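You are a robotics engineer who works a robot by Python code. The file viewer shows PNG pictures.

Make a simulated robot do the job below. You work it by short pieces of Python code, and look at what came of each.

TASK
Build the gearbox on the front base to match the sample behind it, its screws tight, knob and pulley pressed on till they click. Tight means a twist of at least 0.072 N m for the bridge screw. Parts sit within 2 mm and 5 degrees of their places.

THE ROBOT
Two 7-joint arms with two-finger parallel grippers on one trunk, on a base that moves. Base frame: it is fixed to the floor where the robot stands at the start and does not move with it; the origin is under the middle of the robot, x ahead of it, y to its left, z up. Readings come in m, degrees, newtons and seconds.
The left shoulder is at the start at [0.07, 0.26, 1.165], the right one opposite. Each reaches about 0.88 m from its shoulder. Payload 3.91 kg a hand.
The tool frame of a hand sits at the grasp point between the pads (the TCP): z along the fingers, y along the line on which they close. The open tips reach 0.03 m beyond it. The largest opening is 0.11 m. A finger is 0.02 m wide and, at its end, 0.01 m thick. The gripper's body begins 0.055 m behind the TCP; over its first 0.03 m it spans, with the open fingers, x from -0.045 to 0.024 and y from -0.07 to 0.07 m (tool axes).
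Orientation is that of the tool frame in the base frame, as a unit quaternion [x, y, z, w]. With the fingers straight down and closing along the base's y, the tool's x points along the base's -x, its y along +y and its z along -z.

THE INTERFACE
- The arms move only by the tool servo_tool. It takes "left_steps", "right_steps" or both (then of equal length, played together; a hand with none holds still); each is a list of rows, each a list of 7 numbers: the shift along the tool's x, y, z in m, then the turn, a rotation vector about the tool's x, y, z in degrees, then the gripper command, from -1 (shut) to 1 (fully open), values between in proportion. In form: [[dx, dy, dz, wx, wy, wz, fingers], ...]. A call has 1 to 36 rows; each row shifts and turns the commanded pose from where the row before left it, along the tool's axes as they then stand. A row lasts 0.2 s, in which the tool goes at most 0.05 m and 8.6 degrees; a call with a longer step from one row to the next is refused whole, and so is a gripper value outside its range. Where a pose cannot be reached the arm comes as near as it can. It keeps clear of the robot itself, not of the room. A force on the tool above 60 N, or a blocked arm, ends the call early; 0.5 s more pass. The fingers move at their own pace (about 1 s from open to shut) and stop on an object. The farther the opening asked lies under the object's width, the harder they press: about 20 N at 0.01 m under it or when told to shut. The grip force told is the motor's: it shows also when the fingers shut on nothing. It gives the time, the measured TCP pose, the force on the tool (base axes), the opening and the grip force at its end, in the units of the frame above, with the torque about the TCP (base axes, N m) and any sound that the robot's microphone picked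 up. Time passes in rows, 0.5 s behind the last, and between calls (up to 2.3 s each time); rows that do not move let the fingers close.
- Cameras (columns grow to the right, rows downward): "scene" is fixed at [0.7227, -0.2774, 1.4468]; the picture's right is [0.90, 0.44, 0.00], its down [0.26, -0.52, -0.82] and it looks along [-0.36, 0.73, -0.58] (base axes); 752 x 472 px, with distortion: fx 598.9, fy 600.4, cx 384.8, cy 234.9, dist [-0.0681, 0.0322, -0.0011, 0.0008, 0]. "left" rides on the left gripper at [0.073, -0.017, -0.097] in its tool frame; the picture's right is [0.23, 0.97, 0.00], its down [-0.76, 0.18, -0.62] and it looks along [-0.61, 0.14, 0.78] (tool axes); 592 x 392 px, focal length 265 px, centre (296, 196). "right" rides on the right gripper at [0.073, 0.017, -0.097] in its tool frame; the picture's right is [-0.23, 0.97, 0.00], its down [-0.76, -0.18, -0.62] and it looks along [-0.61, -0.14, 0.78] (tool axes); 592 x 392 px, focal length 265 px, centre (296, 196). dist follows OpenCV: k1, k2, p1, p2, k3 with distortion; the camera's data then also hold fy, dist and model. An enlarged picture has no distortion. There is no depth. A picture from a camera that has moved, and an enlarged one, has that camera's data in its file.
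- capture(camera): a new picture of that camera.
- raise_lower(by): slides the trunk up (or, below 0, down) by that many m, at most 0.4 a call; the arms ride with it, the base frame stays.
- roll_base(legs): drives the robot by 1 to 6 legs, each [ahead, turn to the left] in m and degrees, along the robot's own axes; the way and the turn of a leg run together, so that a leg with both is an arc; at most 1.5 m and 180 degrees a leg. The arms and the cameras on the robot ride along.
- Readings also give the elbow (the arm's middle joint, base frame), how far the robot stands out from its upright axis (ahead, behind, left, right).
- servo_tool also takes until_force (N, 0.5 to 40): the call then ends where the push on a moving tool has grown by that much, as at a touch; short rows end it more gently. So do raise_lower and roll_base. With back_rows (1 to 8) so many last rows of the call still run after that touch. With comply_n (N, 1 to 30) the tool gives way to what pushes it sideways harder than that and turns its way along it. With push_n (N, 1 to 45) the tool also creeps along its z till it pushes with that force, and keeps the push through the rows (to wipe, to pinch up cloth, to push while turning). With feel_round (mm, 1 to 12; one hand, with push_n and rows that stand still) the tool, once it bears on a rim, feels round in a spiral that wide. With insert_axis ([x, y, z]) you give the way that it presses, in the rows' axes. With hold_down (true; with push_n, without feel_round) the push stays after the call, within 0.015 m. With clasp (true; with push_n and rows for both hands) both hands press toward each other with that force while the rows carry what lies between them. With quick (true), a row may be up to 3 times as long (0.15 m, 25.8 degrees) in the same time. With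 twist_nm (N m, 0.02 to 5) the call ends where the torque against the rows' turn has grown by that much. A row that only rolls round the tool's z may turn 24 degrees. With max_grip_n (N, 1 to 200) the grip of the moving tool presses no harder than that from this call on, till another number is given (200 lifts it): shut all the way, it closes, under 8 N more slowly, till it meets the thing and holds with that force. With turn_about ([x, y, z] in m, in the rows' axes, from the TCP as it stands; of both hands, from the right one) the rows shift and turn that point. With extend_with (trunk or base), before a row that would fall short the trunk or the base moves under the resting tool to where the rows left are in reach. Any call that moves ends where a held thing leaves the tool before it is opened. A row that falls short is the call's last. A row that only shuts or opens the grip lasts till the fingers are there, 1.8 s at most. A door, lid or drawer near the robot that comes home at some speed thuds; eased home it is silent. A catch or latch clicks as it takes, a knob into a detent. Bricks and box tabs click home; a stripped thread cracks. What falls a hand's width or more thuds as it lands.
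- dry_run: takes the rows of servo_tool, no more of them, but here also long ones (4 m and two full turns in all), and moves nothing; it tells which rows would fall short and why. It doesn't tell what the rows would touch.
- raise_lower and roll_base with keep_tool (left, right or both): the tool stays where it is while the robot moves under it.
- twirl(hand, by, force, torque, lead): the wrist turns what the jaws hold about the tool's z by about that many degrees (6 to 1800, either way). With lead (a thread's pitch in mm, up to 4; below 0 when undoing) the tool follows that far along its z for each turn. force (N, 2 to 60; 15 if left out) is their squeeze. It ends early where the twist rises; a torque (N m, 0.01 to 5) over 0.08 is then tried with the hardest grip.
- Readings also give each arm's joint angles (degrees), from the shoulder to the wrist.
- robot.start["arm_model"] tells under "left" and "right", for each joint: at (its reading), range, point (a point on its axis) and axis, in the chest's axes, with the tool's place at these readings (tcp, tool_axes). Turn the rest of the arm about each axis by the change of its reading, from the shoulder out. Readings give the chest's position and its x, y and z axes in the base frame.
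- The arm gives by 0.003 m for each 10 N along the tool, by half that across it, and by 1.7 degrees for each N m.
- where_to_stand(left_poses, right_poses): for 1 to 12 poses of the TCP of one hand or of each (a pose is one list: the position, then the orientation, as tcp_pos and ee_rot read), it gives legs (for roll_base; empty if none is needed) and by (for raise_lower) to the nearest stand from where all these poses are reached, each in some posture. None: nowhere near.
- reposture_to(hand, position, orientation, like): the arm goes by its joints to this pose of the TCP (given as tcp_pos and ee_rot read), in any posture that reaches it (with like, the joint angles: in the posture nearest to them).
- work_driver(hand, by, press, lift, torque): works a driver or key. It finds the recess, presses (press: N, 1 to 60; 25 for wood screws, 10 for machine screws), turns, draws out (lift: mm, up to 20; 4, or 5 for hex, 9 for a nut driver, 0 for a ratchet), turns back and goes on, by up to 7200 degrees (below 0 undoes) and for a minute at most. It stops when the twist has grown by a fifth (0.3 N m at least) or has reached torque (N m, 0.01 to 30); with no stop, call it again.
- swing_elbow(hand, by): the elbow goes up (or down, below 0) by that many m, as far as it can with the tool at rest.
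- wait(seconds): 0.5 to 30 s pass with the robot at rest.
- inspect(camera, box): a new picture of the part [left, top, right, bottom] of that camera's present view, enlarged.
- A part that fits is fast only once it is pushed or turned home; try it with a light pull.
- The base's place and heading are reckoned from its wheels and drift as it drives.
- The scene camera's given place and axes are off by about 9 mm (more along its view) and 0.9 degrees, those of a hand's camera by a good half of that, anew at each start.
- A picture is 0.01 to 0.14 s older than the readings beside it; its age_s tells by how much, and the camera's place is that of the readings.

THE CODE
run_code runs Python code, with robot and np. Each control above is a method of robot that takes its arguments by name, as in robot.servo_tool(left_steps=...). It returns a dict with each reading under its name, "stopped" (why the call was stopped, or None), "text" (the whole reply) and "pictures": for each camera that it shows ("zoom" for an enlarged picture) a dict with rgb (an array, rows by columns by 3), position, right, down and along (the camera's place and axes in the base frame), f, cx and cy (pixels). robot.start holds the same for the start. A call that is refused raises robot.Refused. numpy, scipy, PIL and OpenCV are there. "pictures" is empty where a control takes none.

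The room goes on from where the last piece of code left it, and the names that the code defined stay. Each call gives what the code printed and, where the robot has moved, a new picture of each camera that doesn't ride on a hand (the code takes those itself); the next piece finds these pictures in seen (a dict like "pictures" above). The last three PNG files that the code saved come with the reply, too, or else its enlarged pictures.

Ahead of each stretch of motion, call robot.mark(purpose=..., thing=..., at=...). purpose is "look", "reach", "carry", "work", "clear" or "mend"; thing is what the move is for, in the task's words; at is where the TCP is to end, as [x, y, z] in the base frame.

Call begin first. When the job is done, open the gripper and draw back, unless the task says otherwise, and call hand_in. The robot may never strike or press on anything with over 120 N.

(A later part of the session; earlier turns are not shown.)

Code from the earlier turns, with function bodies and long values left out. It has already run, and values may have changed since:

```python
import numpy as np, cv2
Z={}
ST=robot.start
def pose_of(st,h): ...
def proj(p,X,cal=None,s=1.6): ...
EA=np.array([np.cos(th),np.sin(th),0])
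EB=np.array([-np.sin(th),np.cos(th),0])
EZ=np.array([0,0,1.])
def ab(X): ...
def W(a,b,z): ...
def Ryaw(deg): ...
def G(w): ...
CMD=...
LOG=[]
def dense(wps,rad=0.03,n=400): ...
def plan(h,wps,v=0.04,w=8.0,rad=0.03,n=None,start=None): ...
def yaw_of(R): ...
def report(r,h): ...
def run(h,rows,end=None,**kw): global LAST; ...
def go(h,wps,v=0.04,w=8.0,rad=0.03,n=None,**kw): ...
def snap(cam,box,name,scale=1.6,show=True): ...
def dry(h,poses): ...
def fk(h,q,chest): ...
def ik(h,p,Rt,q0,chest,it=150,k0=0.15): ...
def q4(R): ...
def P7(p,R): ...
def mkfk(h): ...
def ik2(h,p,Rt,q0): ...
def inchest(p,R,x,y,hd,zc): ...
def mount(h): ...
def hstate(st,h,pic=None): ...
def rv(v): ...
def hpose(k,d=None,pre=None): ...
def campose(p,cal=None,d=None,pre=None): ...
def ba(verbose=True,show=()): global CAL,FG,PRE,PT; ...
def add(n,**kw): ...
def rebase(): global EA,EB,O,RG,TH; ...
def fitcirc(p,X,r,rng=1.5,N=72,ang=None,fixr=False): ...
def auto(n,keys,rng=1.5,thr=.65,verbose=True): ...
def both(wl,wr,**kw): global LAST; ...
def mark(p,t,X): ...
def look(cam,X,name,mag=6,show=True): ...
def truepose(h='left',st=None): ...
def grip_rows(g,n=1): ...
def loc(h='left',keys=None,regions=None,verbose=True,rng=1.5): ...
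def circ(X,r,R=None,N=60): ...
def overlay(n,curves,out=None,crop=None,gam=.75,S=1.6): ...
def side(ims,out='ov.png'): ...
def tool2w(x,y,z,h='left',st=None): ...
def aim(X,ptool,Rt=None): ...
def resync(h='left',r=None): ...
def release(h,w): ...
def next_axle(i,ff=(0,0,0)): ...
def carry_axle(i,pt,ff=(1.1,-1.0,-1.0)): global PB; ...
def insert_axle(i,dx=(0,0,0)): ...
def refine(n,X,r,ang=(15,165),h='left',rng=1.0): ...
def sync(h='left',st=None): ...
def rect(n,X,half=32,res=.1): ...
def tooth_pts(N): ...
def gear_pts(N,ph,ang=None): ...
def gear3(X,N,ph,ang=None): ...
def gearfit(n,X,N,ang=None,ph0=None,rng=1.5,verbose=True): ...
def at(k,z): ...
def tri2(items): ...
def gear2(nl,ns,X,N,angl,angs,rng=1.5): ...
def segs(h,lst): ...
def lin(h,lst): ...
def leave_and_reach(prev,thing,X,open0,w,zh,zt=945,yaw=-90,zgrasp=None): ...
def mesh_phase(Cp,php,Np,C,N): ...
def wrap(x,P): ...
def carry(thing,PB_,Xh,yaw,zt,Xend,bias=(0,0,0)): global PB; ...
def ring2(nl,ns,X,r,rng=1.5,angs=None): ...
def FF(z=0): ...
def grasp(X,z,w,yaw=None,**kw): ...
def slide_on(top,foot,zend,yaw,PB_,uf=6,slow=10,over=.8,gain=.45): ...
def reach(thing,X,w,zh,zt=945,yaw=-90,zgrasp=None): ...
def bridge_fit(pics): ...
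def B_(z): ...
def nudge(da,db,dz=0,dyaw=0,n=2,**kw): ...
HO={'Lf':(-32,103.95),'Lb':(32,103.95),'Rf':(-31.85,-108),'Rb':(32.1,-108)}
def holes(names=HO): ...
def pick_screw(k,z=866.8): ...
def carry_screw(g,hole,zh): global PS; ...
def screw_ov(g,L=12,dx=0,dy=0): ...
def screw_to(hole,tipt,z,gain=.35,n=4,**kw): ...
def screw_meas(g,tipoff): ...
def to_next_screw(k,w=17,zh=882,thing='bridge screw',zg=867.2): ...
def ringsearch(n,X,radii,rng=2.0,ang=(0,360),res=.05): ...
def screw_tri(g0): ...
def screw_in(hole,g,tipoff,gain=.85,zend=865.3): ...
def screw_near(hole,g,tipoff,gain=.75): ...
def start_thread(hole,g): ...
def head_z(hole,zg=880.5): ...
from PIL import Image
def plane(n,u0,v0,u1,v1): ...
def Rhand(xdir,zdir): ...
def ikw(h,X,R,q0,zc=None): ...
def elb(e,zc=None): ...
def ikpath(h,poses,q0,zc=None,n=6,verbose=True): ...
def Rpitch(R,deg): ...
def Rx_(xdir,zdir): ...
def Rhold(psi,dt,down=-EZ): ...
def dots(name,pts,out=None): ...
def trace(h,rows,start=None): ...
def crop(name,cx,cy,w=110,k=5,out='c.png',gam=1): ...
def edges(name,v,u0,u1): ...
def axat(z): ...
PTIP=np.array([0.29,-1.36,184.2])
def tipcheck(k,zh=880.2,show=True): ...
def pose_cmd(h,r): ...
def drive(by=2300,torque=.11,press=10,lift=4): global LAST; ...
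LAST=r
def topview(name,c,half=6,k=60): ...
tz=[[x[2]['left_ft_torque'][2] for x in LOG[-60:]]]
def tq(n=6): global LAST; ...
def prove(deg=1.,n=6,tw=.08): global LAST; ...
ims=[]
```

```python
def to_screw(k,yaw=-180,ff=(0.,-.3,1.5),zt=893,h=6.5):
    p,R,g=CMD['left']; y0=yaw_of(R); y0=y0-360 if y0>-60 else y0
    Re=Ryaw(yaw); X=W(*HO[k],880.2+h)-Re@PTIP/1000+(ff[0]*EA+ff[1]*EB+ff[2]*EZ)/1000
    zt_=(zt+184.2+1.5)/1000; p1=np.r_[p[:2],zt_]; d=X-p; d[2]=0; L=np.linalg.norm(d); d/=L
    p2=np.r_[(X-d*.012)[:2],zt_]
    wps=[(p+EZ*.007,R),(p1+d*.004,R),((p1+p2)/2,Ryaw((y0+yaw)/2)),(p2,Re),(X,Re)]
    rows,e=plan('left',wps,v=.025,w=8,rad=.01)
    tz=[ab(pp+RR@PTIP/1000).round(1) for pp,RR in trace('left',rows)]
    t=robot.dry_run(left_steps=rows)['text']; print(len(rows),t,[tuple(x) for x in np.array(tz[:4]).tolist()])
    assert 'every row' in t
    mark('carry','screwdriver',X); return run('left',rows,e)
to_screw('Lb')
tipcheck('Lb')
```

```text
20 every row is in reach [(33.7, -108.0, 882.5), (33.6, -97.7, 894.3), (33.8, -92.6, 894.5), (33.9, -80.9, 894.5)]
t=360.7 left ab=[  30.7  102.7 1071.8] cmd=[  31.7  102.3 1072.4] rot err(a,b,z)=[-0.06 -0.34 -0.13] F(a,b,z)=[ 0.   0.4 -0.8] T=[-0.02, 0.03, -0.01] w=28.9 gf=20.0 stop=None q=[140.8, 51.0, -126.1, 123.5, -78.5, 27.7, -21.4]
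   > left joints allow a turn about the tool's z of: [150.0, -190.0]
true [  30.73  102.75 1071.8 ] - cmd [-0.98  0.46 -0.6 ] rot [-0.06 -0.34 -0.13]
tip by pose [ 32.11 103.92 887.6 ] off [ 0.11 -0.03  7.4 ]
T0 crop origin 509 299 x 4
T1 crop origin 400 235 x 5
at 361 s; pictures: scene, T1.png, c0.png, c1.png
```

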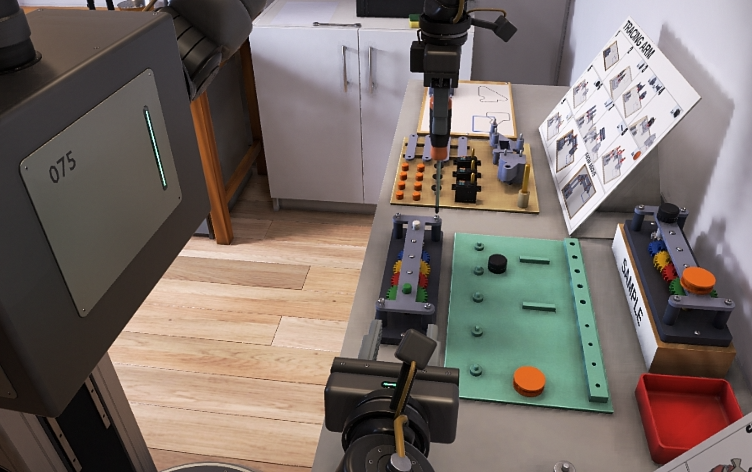

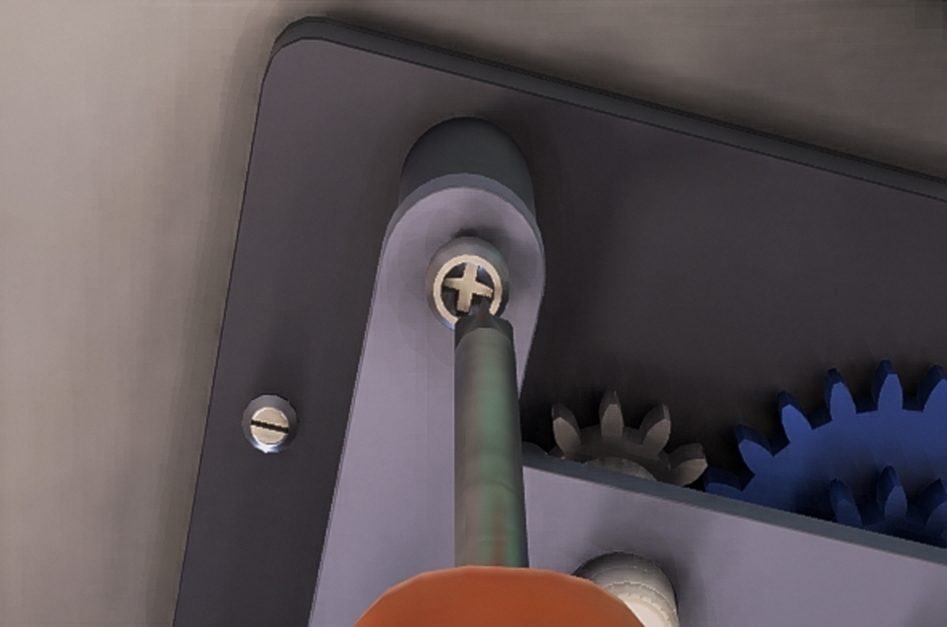

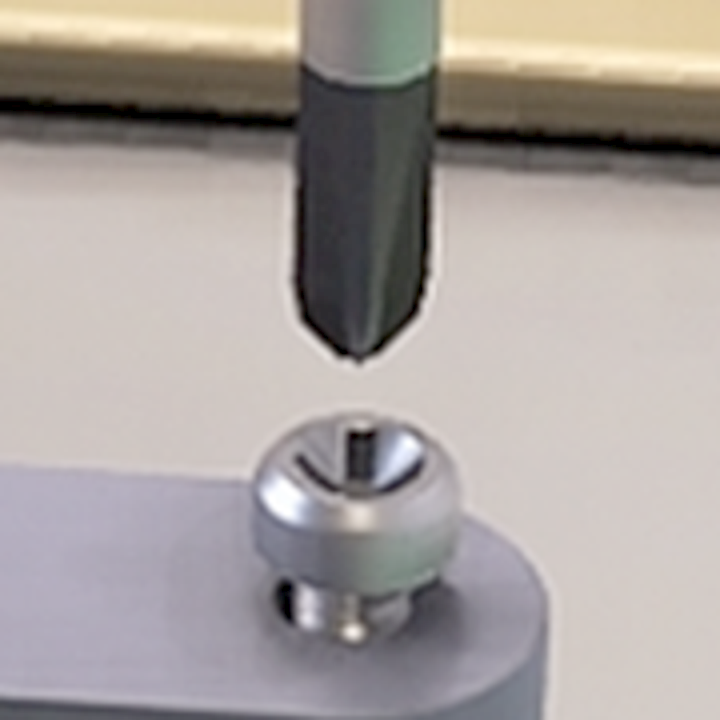

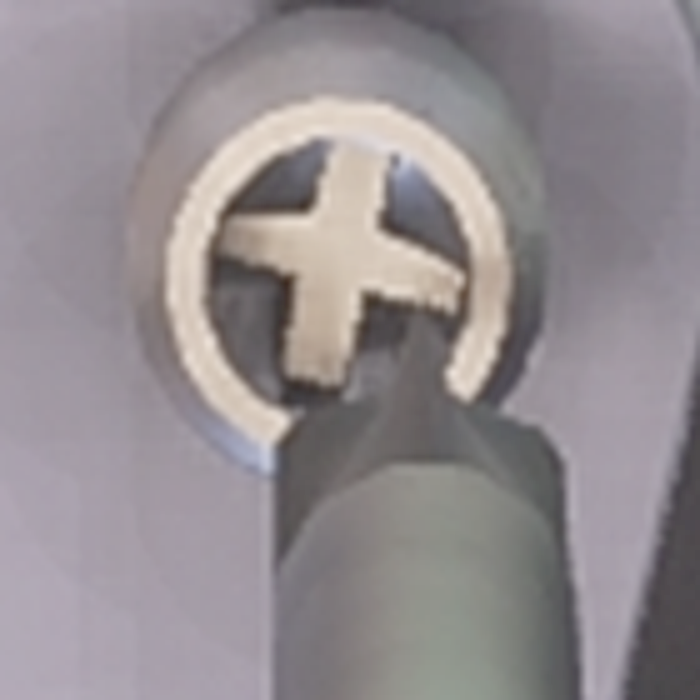

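```python
def tipoff(k,zh=880.2):
    Rl,tl=hpose(hstate(LAST,'left')); X=tl+Rl@PTIP/1000
    c0,s=ringsearch('T1',W(*HO[k],zh),[2.85,3.7],3.0)
    f=fitcirc(Z['T1'],c0,2.85,.5,fixr=True); d=ab(X)-ab(f[0]); print('screw seen at',ab(f[0]).round(2),round(f[2],2),round(s,2),'tip - screw',d.round(2))
    print('model tip px T1',proj(Z['T1'],X).round(1),'T0',proj(Z['T0'],W(*HO[k],zh)+X-f[0]).round(1)); return d
d=tipoff('Lb')
print('seen T1 centre u',401-1+422/5,'T0 tip',509+359/4,299+358/4)
```

```text
screw seen at [ 32.06 104.23 880.2 ] 1.0 2.42 tip - screw [-0.45 -0.84  7.29]
model tip px T1 [475.1 316.8] T0 [597.1 381.1]
seen T1 centre u 484.4 T0 tip 598.75 388.5
at 361 s; pictures: none, as the robot has not moved
```

```python
PTIP=np.array([0.45,-0.35,184.6])
mark('reach','bridge screw',CMD['left'][0]+(0.2*EA+1.3*EB)/1000)
nudge(0.2,1.3,0,n=1)
tipcheck('Lb'); d=tipoff('Lb')
```

```text
t=361.3 left ab=[  30.9  103.9 1070.8] cmd=[  31.9  103.6 1072.4] rot err(a,b,z)=[-0.06 -0.34 -0.13] F(a,b,z)=[ 0.7 -0.7 -1. ] T=[0.02, 0.03, -0.01] w=28.9 gf=20.0 stop=None q=[141.7, 50.6, -127.7, 123.2, -77.5, 27.9, -21.8]
   > left joints allow a turn about the tool's z of: [150.0, -190.0]
true [  30.93  103.94 1070.8 ] - cmd [-0.98  0.35 -1.6 ] rot [-0.06 -0.34 -0.13]
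tip by pose [ 32.47 104.11 886.21] off [0.47 0.16 6.01]
T0 crop origin 509 299 x 4
T1 crop origin 401 235 x 5
screw seen at [ 32.64 104.41 880.2 ] 1.0 2.21 tip - screw [ 0.41 -0.62  5.84]
model tip px T1 [475.3 297.4] T0 [601.8 387.8]
at 361 s; pictures: scene, T1.png, c0.png, c1.png
```

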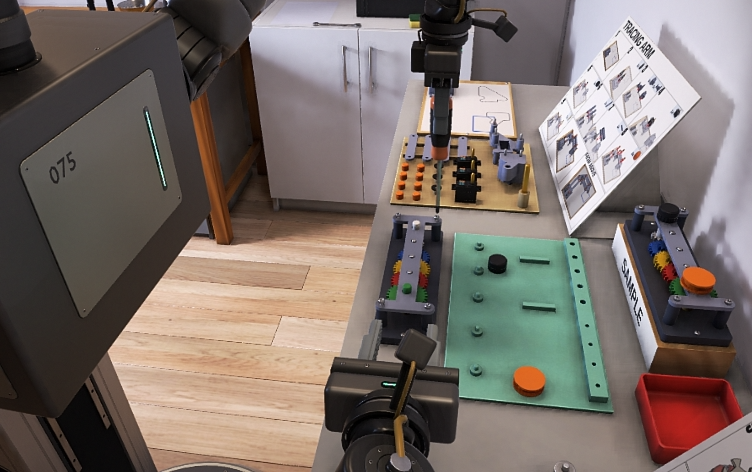

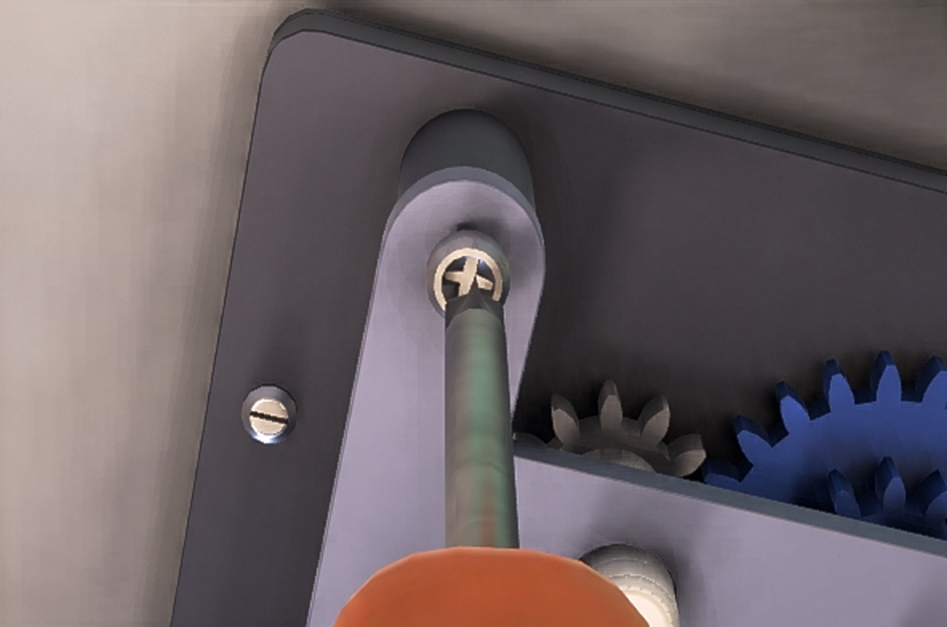

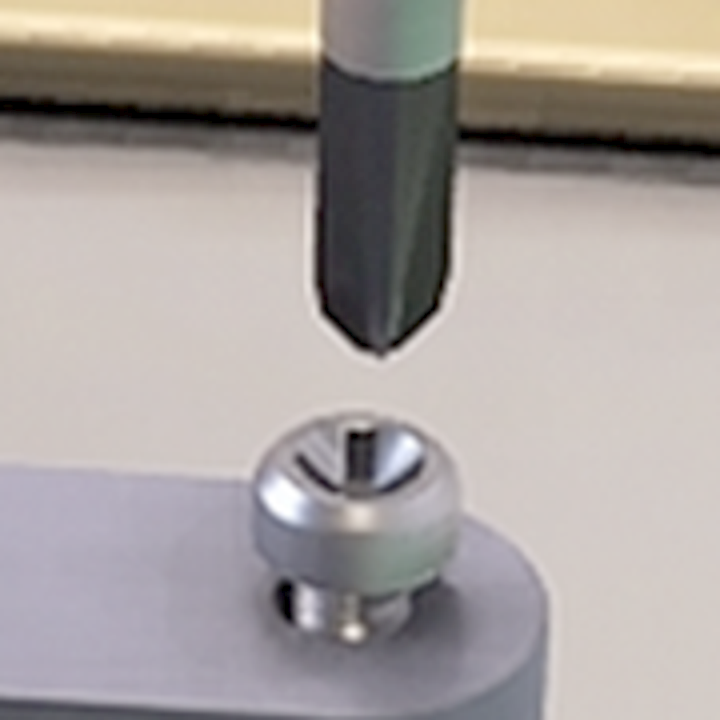

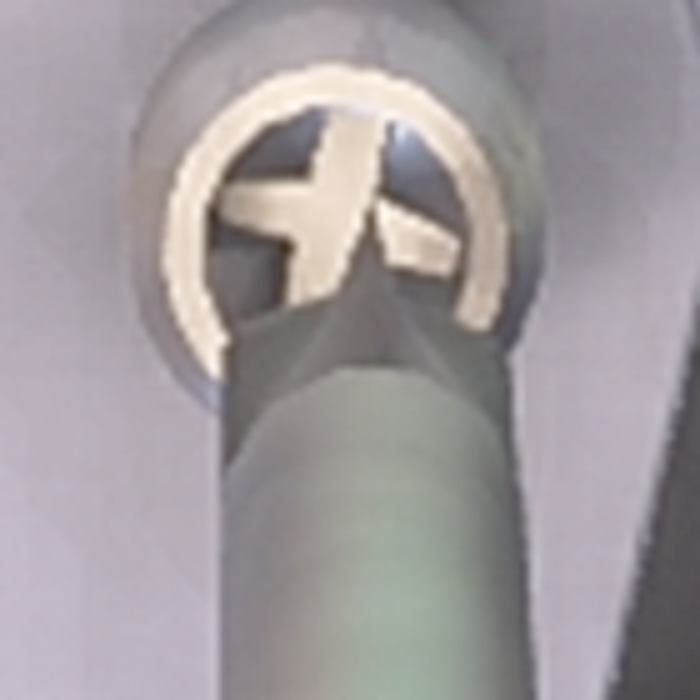

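```python
def drive(by=2300,torque=.12,press=10,lift=4):
    global LAST
    r=robot.work_driver(hand='left',by=by,press=press,lift=lift,torque=torque); LAST=r; pose_cmd('left',r)
    print([l for l in r['text'].split('\n') if not l.startswith(('right','chest','robot x','stands','trunk'))]); return r
mark('work','bridge screw',CMD['left'][0]-EZ*.011)
r=drive()
zh=880.2-r.get('turned',0)*.8/360
tipcheck('Lb',zh); head_z('Lb',zh); print('expected',zh)
```

```text
['time: 425.2', 'left_tcp_pos: [0.4335, 0.4868, 1.0648]', 'left_ee_rot: [0.713, -0.701, 0.0, -0.002]', 'left_contact_force: [-0.1, -0.4, -1.2]', 'left_ft_torque: [-0.01, 0.0, 0.01]', 'left_gripper_width: 0.0289', 'left_grip_force: 19.7', 'left_joint angles: [138.4, 52.0, -123.8, 123.4, -80.1, 26.5, -129.6]', 'left_elbow: [0.222, 0.6087, 1.3461]', 'turned: 929.0']
true [  32.55  104.34 1064.8 ] - cmd [0. 0. 0.] rot [0. 0. 0.]
tip by pose [ 33.4  104.13 880.2 ] off [1.4  0.18 2.07]
T0 crop origin 508 309 x 4
T1 crop origin 402 229 x 5
Lb head top z 878.21 side 0.09 score 1.41
expected 878.1355555555556
at 425 s; pictures: scene, T1.png, c0.png, c1.png
```

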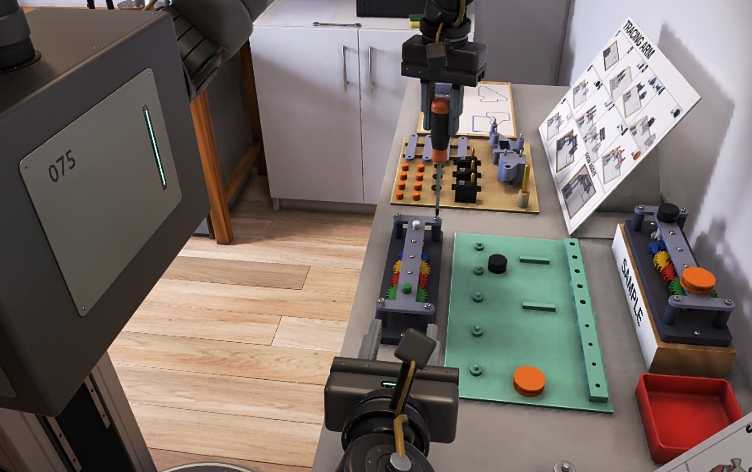

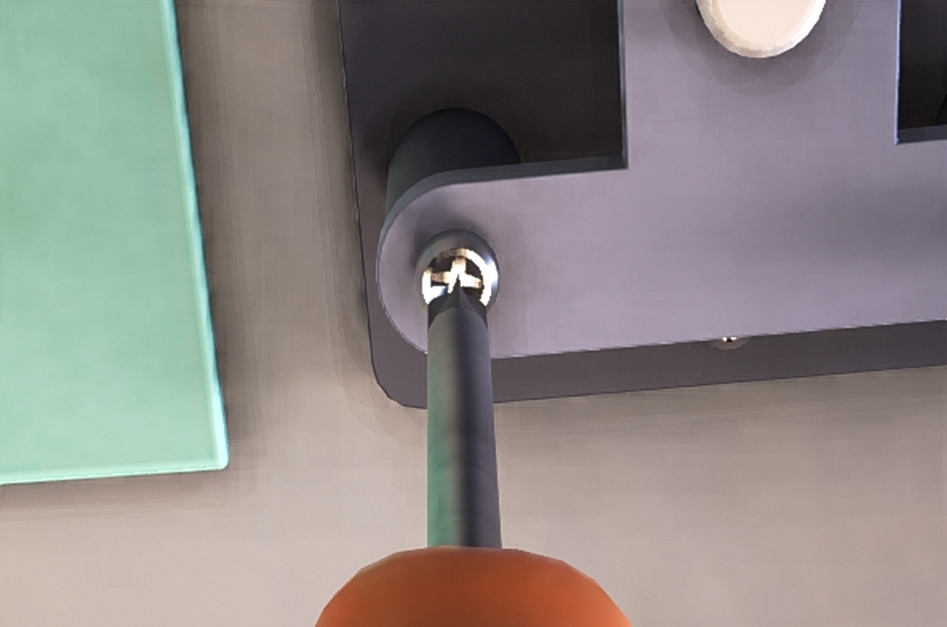

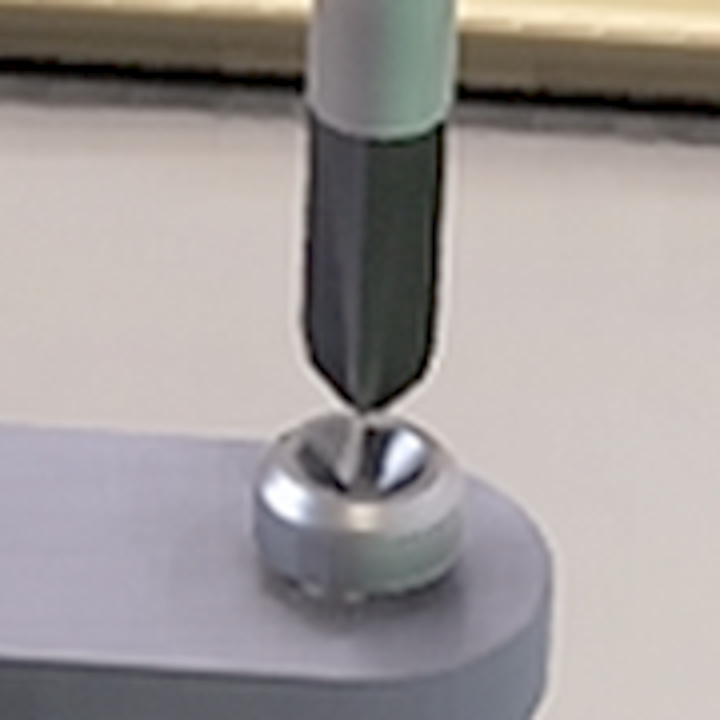

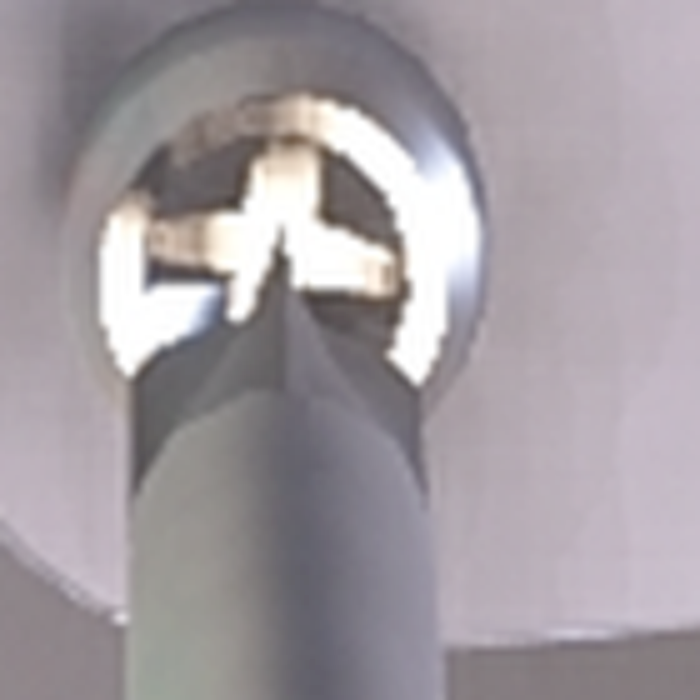

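```python
r=drive(by=1300)
tipcheck('Lb',876.7); head_z('Lb',876.8)
```

```text
['time: 471.2', 'left_tcp_pos: [0.4336, 0.4852, 1.059]', 'left_ee_rot: [0.754, 0.656, 0.002, 0.002]', 'left_contact_force: [-0.4, 0.7, 1.0]', 'left_ft_torque: [-0.03, 0.05, -0.09]', 'left_gripper_width: 0.0289', 'left_grip_force: 19.8', 'left_joint angles: [138.9, 51.7, -126.0, 124.0, -77.9, 25.7, 42.2]', 'left_elbow: [0.2216, 0.6074, 1.3498]', 'turned: 758.0', 'stopped: the twist has grown']
true [  32.12  102.79 1059.  ] - cmd [0. 0. 0.] rot [0. 0. 0.]
tip by pose [ 32.98 102.95 874.4 ] off [ 0.98 -1.   -2.3 ]
T0 crop origin 508 316 x 4
T1 crop origin 403 228 x 5
Lb head top z 876.72 side 0.17 score 1.63
at 471 s; pictures: scene, T1.png, c0.png, c1.png
```

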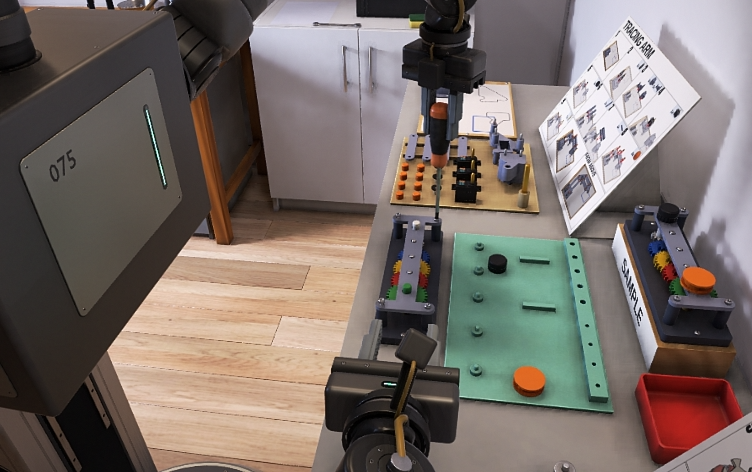

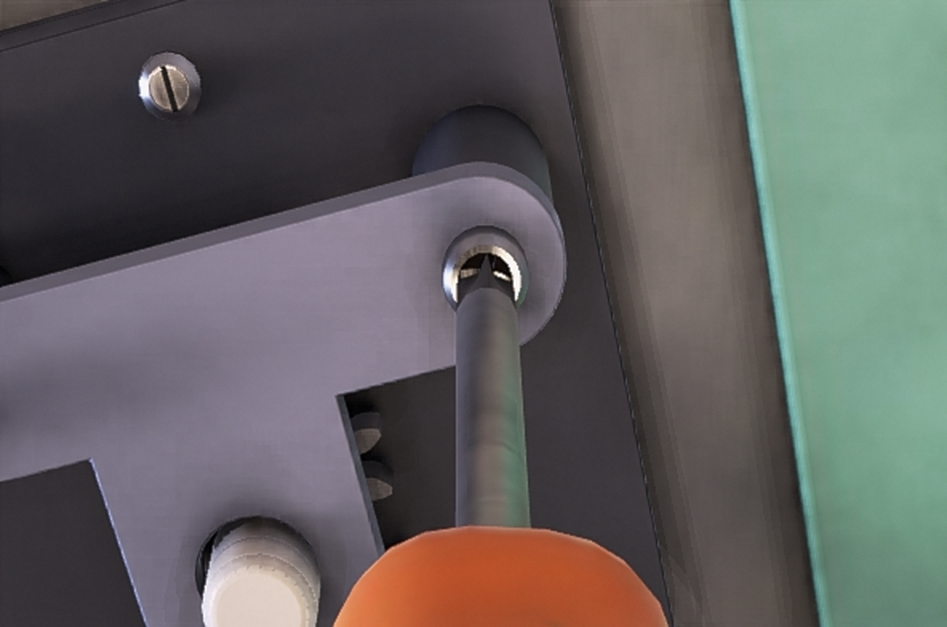

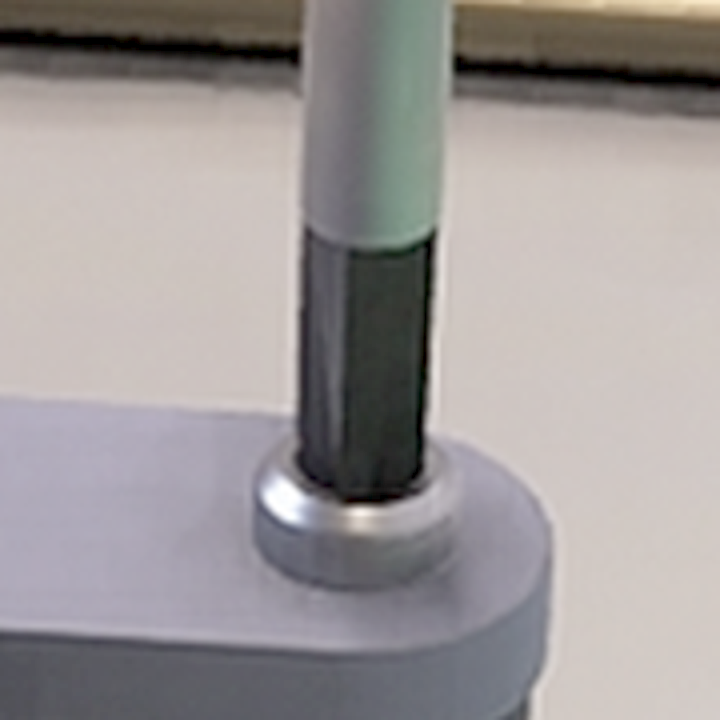

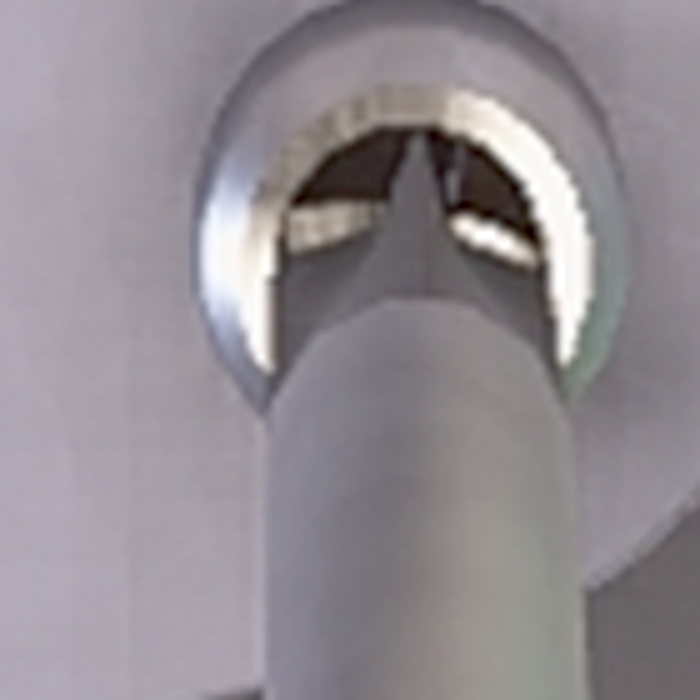

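```python
def finish(k,goal=.11):
    global LAST
    b=tq(3); y0=yaw_of(pose_of(LAST,'left')[1]); Z['Tb']=Z['T1']
    tw=float(np.clip(goal-b,goal,.2))
    mark('work','bridge screw',CMD['left'][0])
    r=robot.servo_tool(left_steps=grip_rows(-1,2)+[[0.,0.,0.,0.,0.,1.2,-1.]]*22,push_n=10,twist_nm=tw); LAST=r; pose_cmd('left',r)
    print('asked',round(tw,3),[l for l in r['text'].split('\n') if l.split(':')[0] not in ST],r['left_ft_torque'],r['left_contact_force'],'yaw change',round(yaw_of(pose_of(r,'left')[1])-y0,2))
    look('left',W(*HO[k],880),'T3',mag=6,show=False); ims=[]
    for n in ['Tb','T3']:
        ca=(campose(Z[n])[1]-W(*HO[k],0)); a0=np.degrees(np.arctan2(ca@EB,ca@EA))
        f=fitcirc(Z[n],W(*HO[k],876.7),2.85,2.0,ang=(a0-75,a0+75),fixr=True); ims.append(topview(n,f[0],6,50))
    Image.fromarray(np.hstack(ims)).save('cmp.png')
finish('Lb')
```

```text
Tz [-0.07 -0.04 -0.02] mean [-0.013  0.017 -0.043] F [ 0.2 -0.2  0.6] yaw -116.95 t 472.8
asked 0.153 ["left joints allow a turn about the tool's z of: [200.0, -140.0]", 'stopped in row 14 (left hand): the torque grew by the amount asked; the commanded pose is now the measured one'] [-0.02, 0.01, 0.04] [0.0, 0.0, 0.6] yaw change -11.43
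at 476 s; pictures: scene, cmp.png
```

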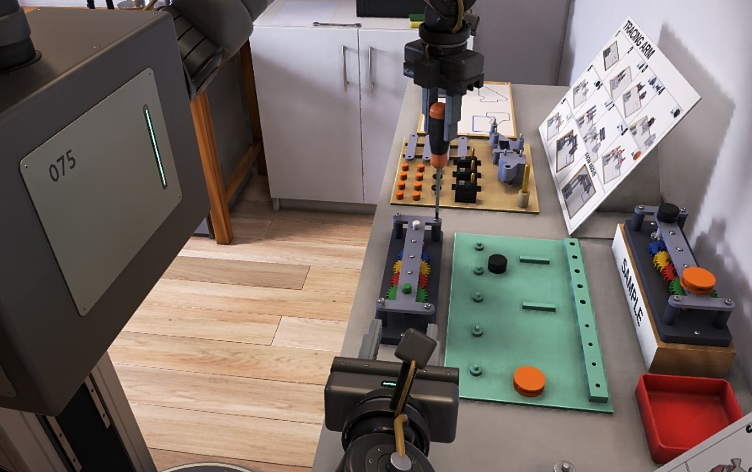

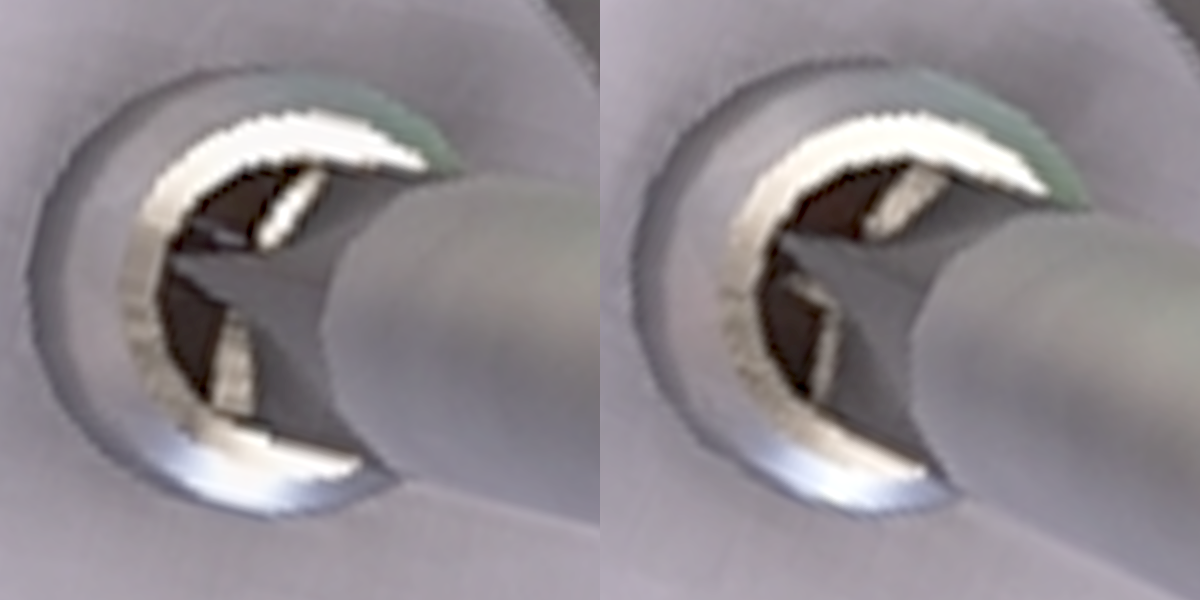

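```python
def to_screw(k,yaw=None,ff=(0.3,0.,1.2),zt=892,h=6.5):
    p,R,g=CMD['left']; y0=yaw_of(R); y0=y0-360 if y0>-30 else y0; yaw=y0 if yaw is None else yaw
    Re=Ryaw(yaw); X=W(*HO[k],880.2+h)-Re@PTIP/1000+(ff[0]*EA+ff[1]*EB+ff[2]*EZ)/1000
    zt_=(zt+184.6+1.5)/1000; p1=np.r_[p[:2],zt_]; d=X-p; d[2]=0; L=np.linalg.norm(d); d/=L
    p2=np.r_[(X-d*.012)[:2],zt_]
    r0,e0=lin('left',[(p+EZ*.008,R,1)])
    wps=[(p1+d*.006,R),((p1+p2)/2,Ryaw((y0+yaw)/2)),(p2,Re),(X,Re)]
    rows,e=plan('left',wps,v=.022,w=8,rad=.01,start=e0); rows=r0+rows
    tz=[ab(pp+RR@PTIP/1000).round(1) for pp,RR in trace('left',rows)]
    t=robot.dry_run(left_steps=rows)['text']; print(len(rows),t,[tuple(x) for x in np.array(tz[:4]).tolist()])
    assert 'every row' in t
    mark('carry','screwdriver',X); return run('left',rows,e)
to_screw('Lf')
tipcheck('Lf'); d=tipoff('Lf')
```

```text
7 every row is in reach [(32.8, 103.1, 882.2), (30.4, 103.1, 886.8), (20.2, 103.2, 893.3), (2.1, 103.5, 893.5)]
t=477.7 left ab=[ -31.3  103.7 1072.7] cmd=[ -31.7  103.4 1072.5] rot err(a,b,z)=[-0.11 -0.03  0.25] F(a,b,z)=[-0.  -0.4 -1.1] T=[0.02, 0.01, 0.06] w=28.9 gf=20.0 stop=None q=[147.9, 55.6, -127.2, 136.9, -77.4, 29.9, 39.3]
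   > left joints allow a turn about the tool's z of: [210.0, -130.0]
true [ -31.34  103.7  1072.7 ] - cmd [0.37 0.32 0.2 ] rot [-0.11 -0.03  0.25]
tip by pose [-31.23 103.92 888.1 ] off [ 0.77 -0.03  7.9 ]
T0 crop origin 508 300 x 4
T1 crop origin 403 237 x 5
screw seen at [-31.29 103.57 880.2 ] 1.0 2.0 tip - screw [0.66 0.67 7.8 ]
model tip px T1 [484.9 306.9] T0 [602.7 375. ]
at 478 s; pictures: scene, T1.png, c0.png, c1.png
```

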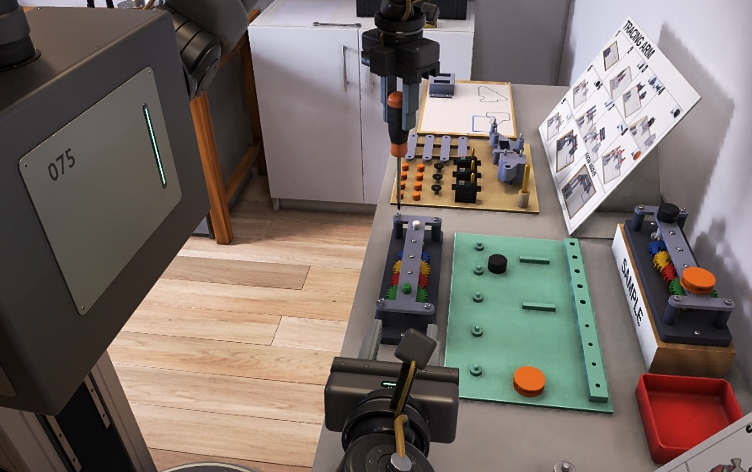

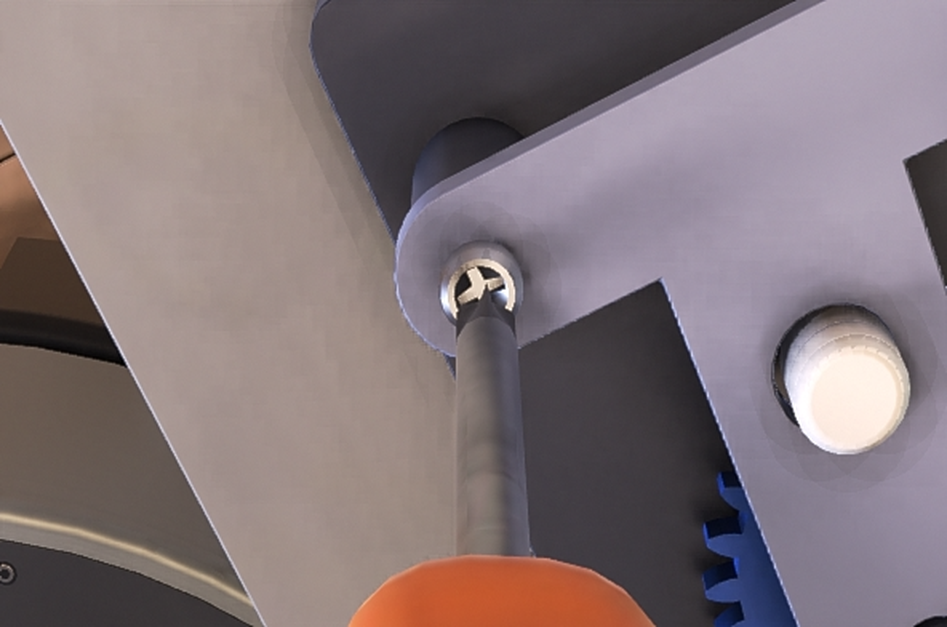

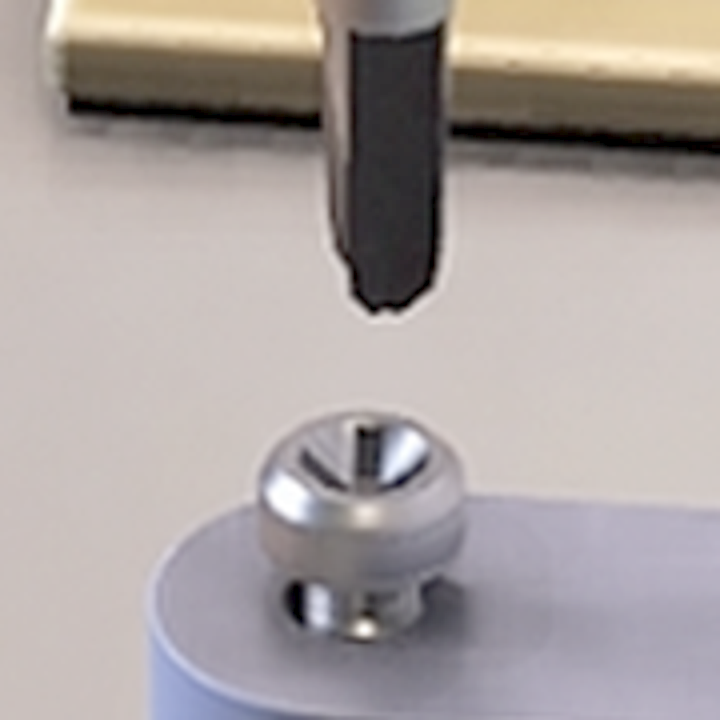

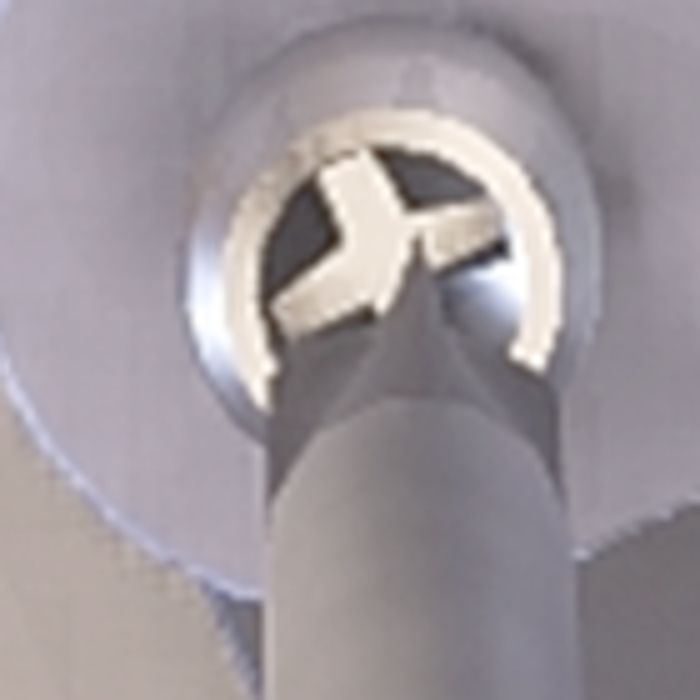

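```python
mark('work','bridge screw',CMD['left'][0]-EZ*.013)
r=drive()
zh=880.2-r.get('turned',0)*.8/360
tipcheck('Lf',zh); head_z('Lf',zh); print('expected',zh)
```

```text
['time: 539.0', 'left_tcp_pos: [0.3716, 0.467, 1.0661]', 'left_ee_rot: [0.727, -0.686, 0.0, -0.001]', 'left_contact_force: [-0.7, -0.7, -0.6]', 'left_ft_torque: [-0.02, 0.0, -0.02]', 'left_gripper_width: 0.0288', 'left_grip_force: 20.0', 'left_joint angles: [138.0, 58.9, -114.3, 138.2, -84.8, 28.6, -117.1]', 'left_elbow: [0.19, 0.6261, 1.328]', 'turned: 841.0']
true [ -32.43  105.77 1066.1 ] - cmd [0. 0. 0.] rot [0. 0. 0.]
tip by pose [-31.88 105.41 881.5 ] off [0.12 1.46 3.17]
T0 crop origin 508 309 x 4
T1 crop origin 400 229 x 5
Lf head top z 878.55 side 0.16 score 1.38
expected 878.3311111111111
at 539 s; pictures: scene, T1.png, c0.png, c1.png
```

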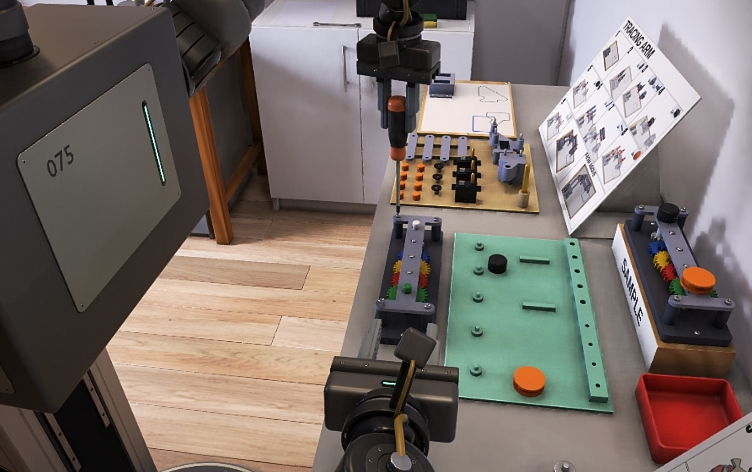

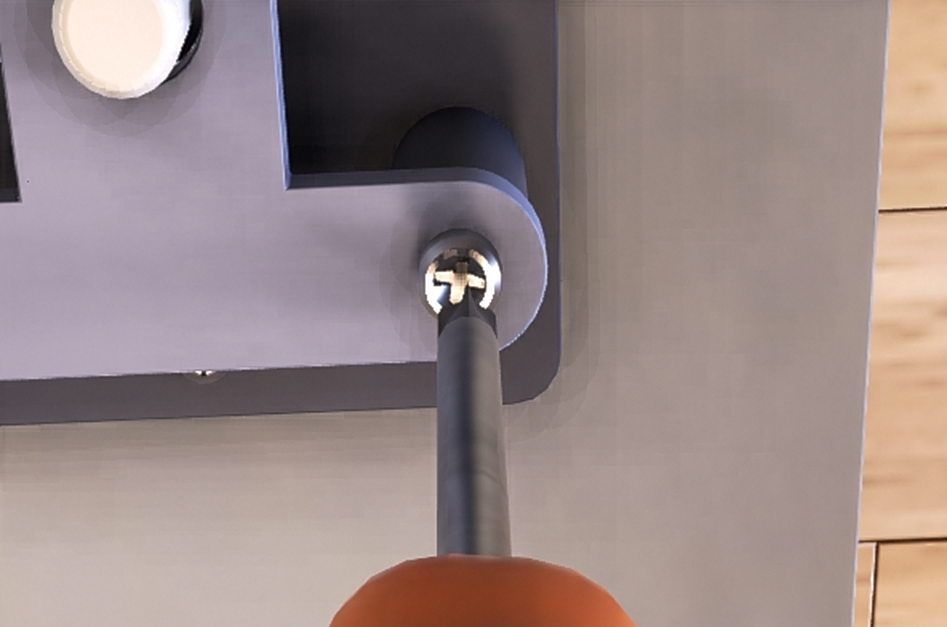

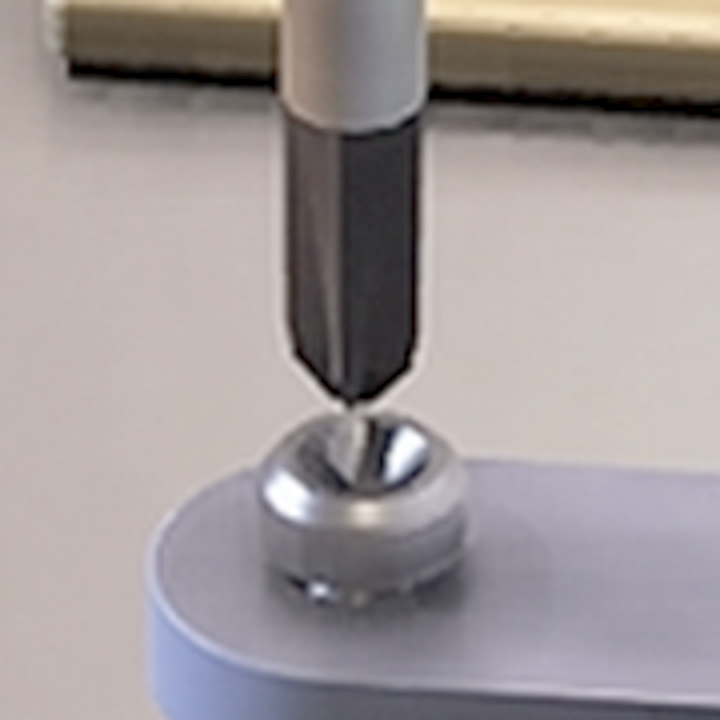

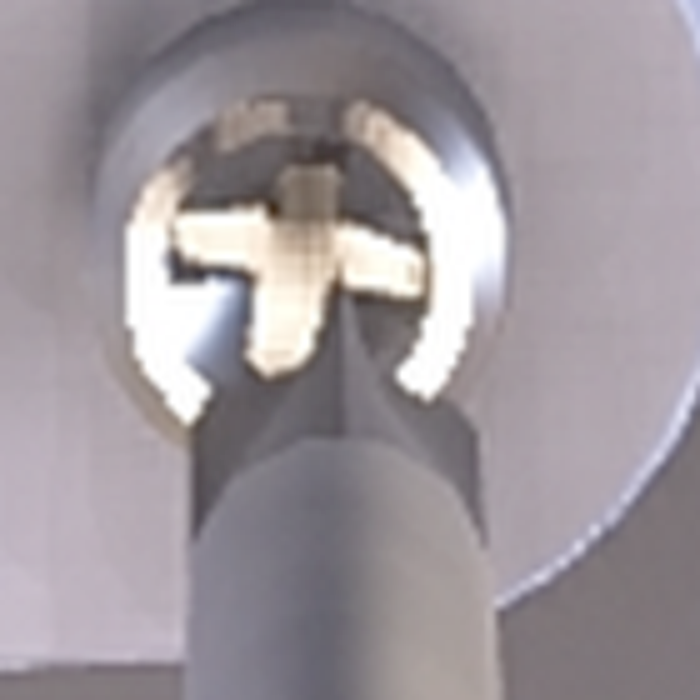

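```python
r=drive(by=1400)
tipcheck('Lf',876.7); head_z('Lf',876.8)
```

```text
['time: 588.0', 'left_tcp_pos: [0.3738, 0.4655, 1.0581]', 'left_ee_rot: [0.998, -0.065, -0.004, 0.001]', 'left_contact_force: [-0.1, 0.4, 0.1]', 'left_ft_torque: [-0.03, 0.01, -0.02]', 'left_gripper_width: 0.0288', 'left_grip_force: 20.5', 'left_joint angles: [138.2, 58.2, -117.0, 138.0, -82.8, 27.6, -37.5]', 'left_elbow: [0.1902, 0.6249, 1.3304]', 'turned: 851.0', 'stopped: the twist has grown']
true [ -30.83  103.63 1058.1 ] - cmd [0. 0. 0.] rot [0. 0. 0.]
tip by pose [-31.78 103.98 873.5 ] off [ 0.22  0.03 -3.2 ]
T0 crop origin 508 317 x 4
T1 crop origin 400 226 x 5
Lf head top z 876.88 side 0.08 score 1.66
at 588 s; pictures: scene, T1.png, c0.png, c1.png
```

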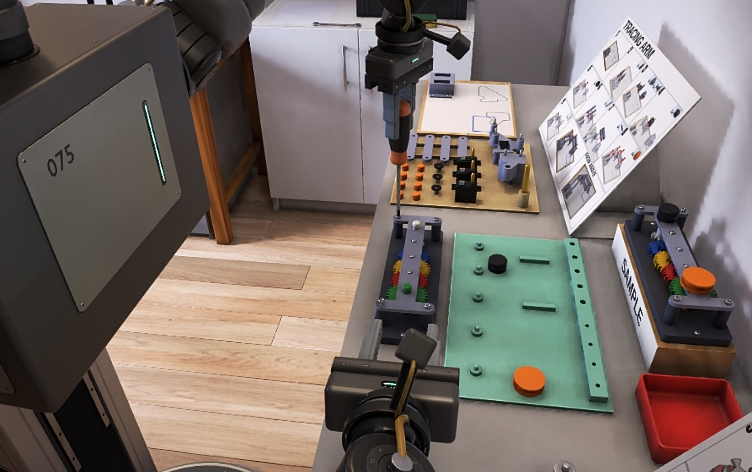

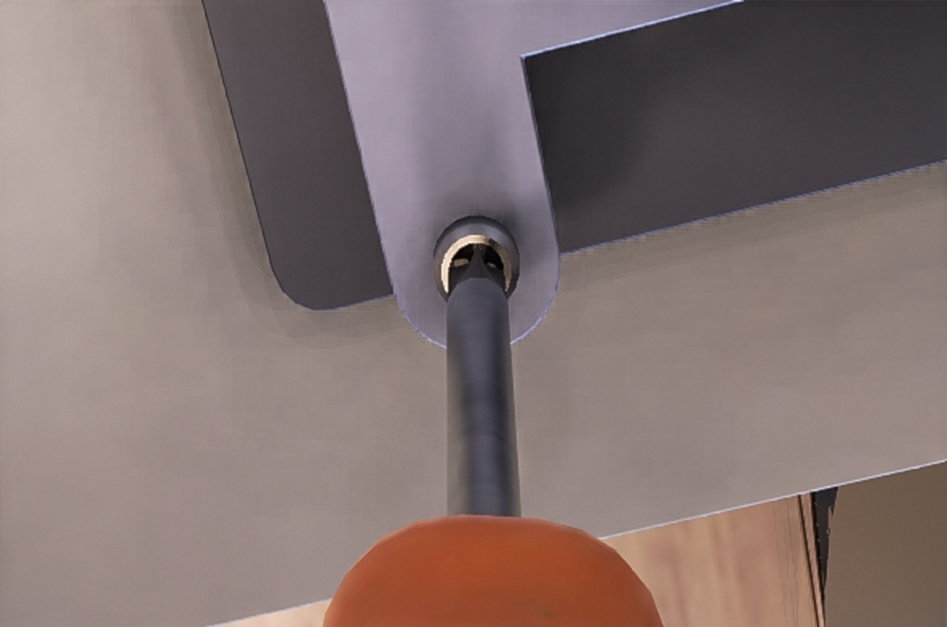

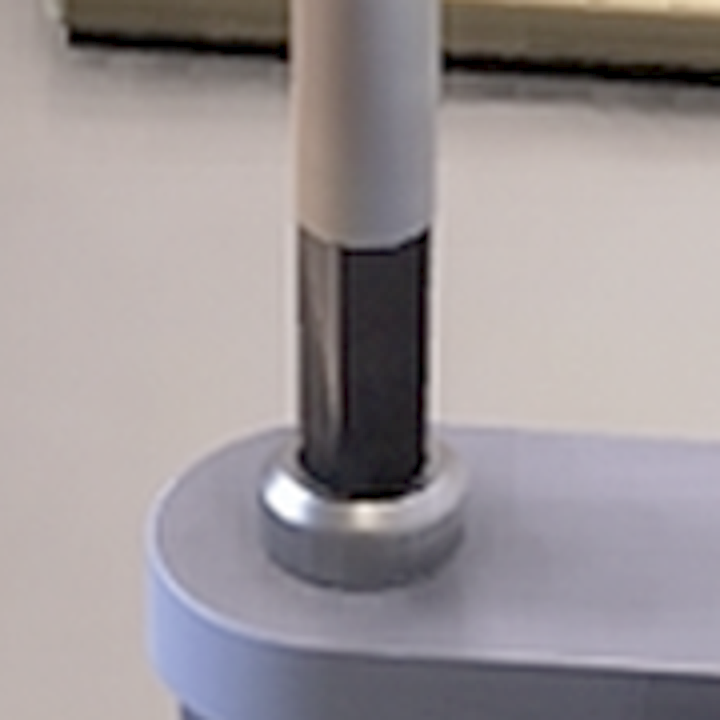

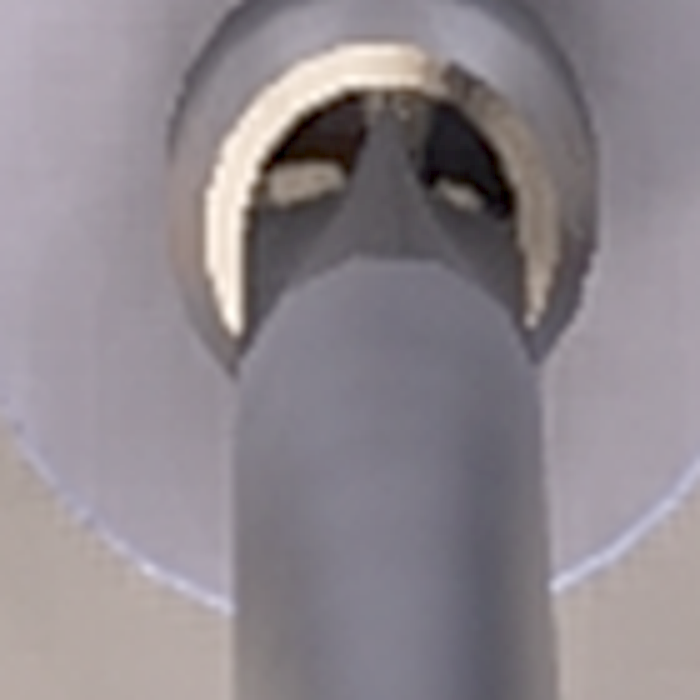

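```python
finish('Lf')
```

```text
Tz [-0.02  0.   -0.08] mean [ 0.003  0.017 -0.033] F [-0.2  0.1  0.3] yaw 153.55 t 589.6
asked 0.143 ["left joints allow a turn about the tool's z of: [120.0, -220.0]", 'stopped in row 13 (left hand): the torque grew by the amount asked; the commanded pose is now the measured one'] [-0.06, 0.14, 0.05] [-0.7, -0.9, -0.4] yaw change -10.96
at 593 s; pictures: scene, cmp.png
```

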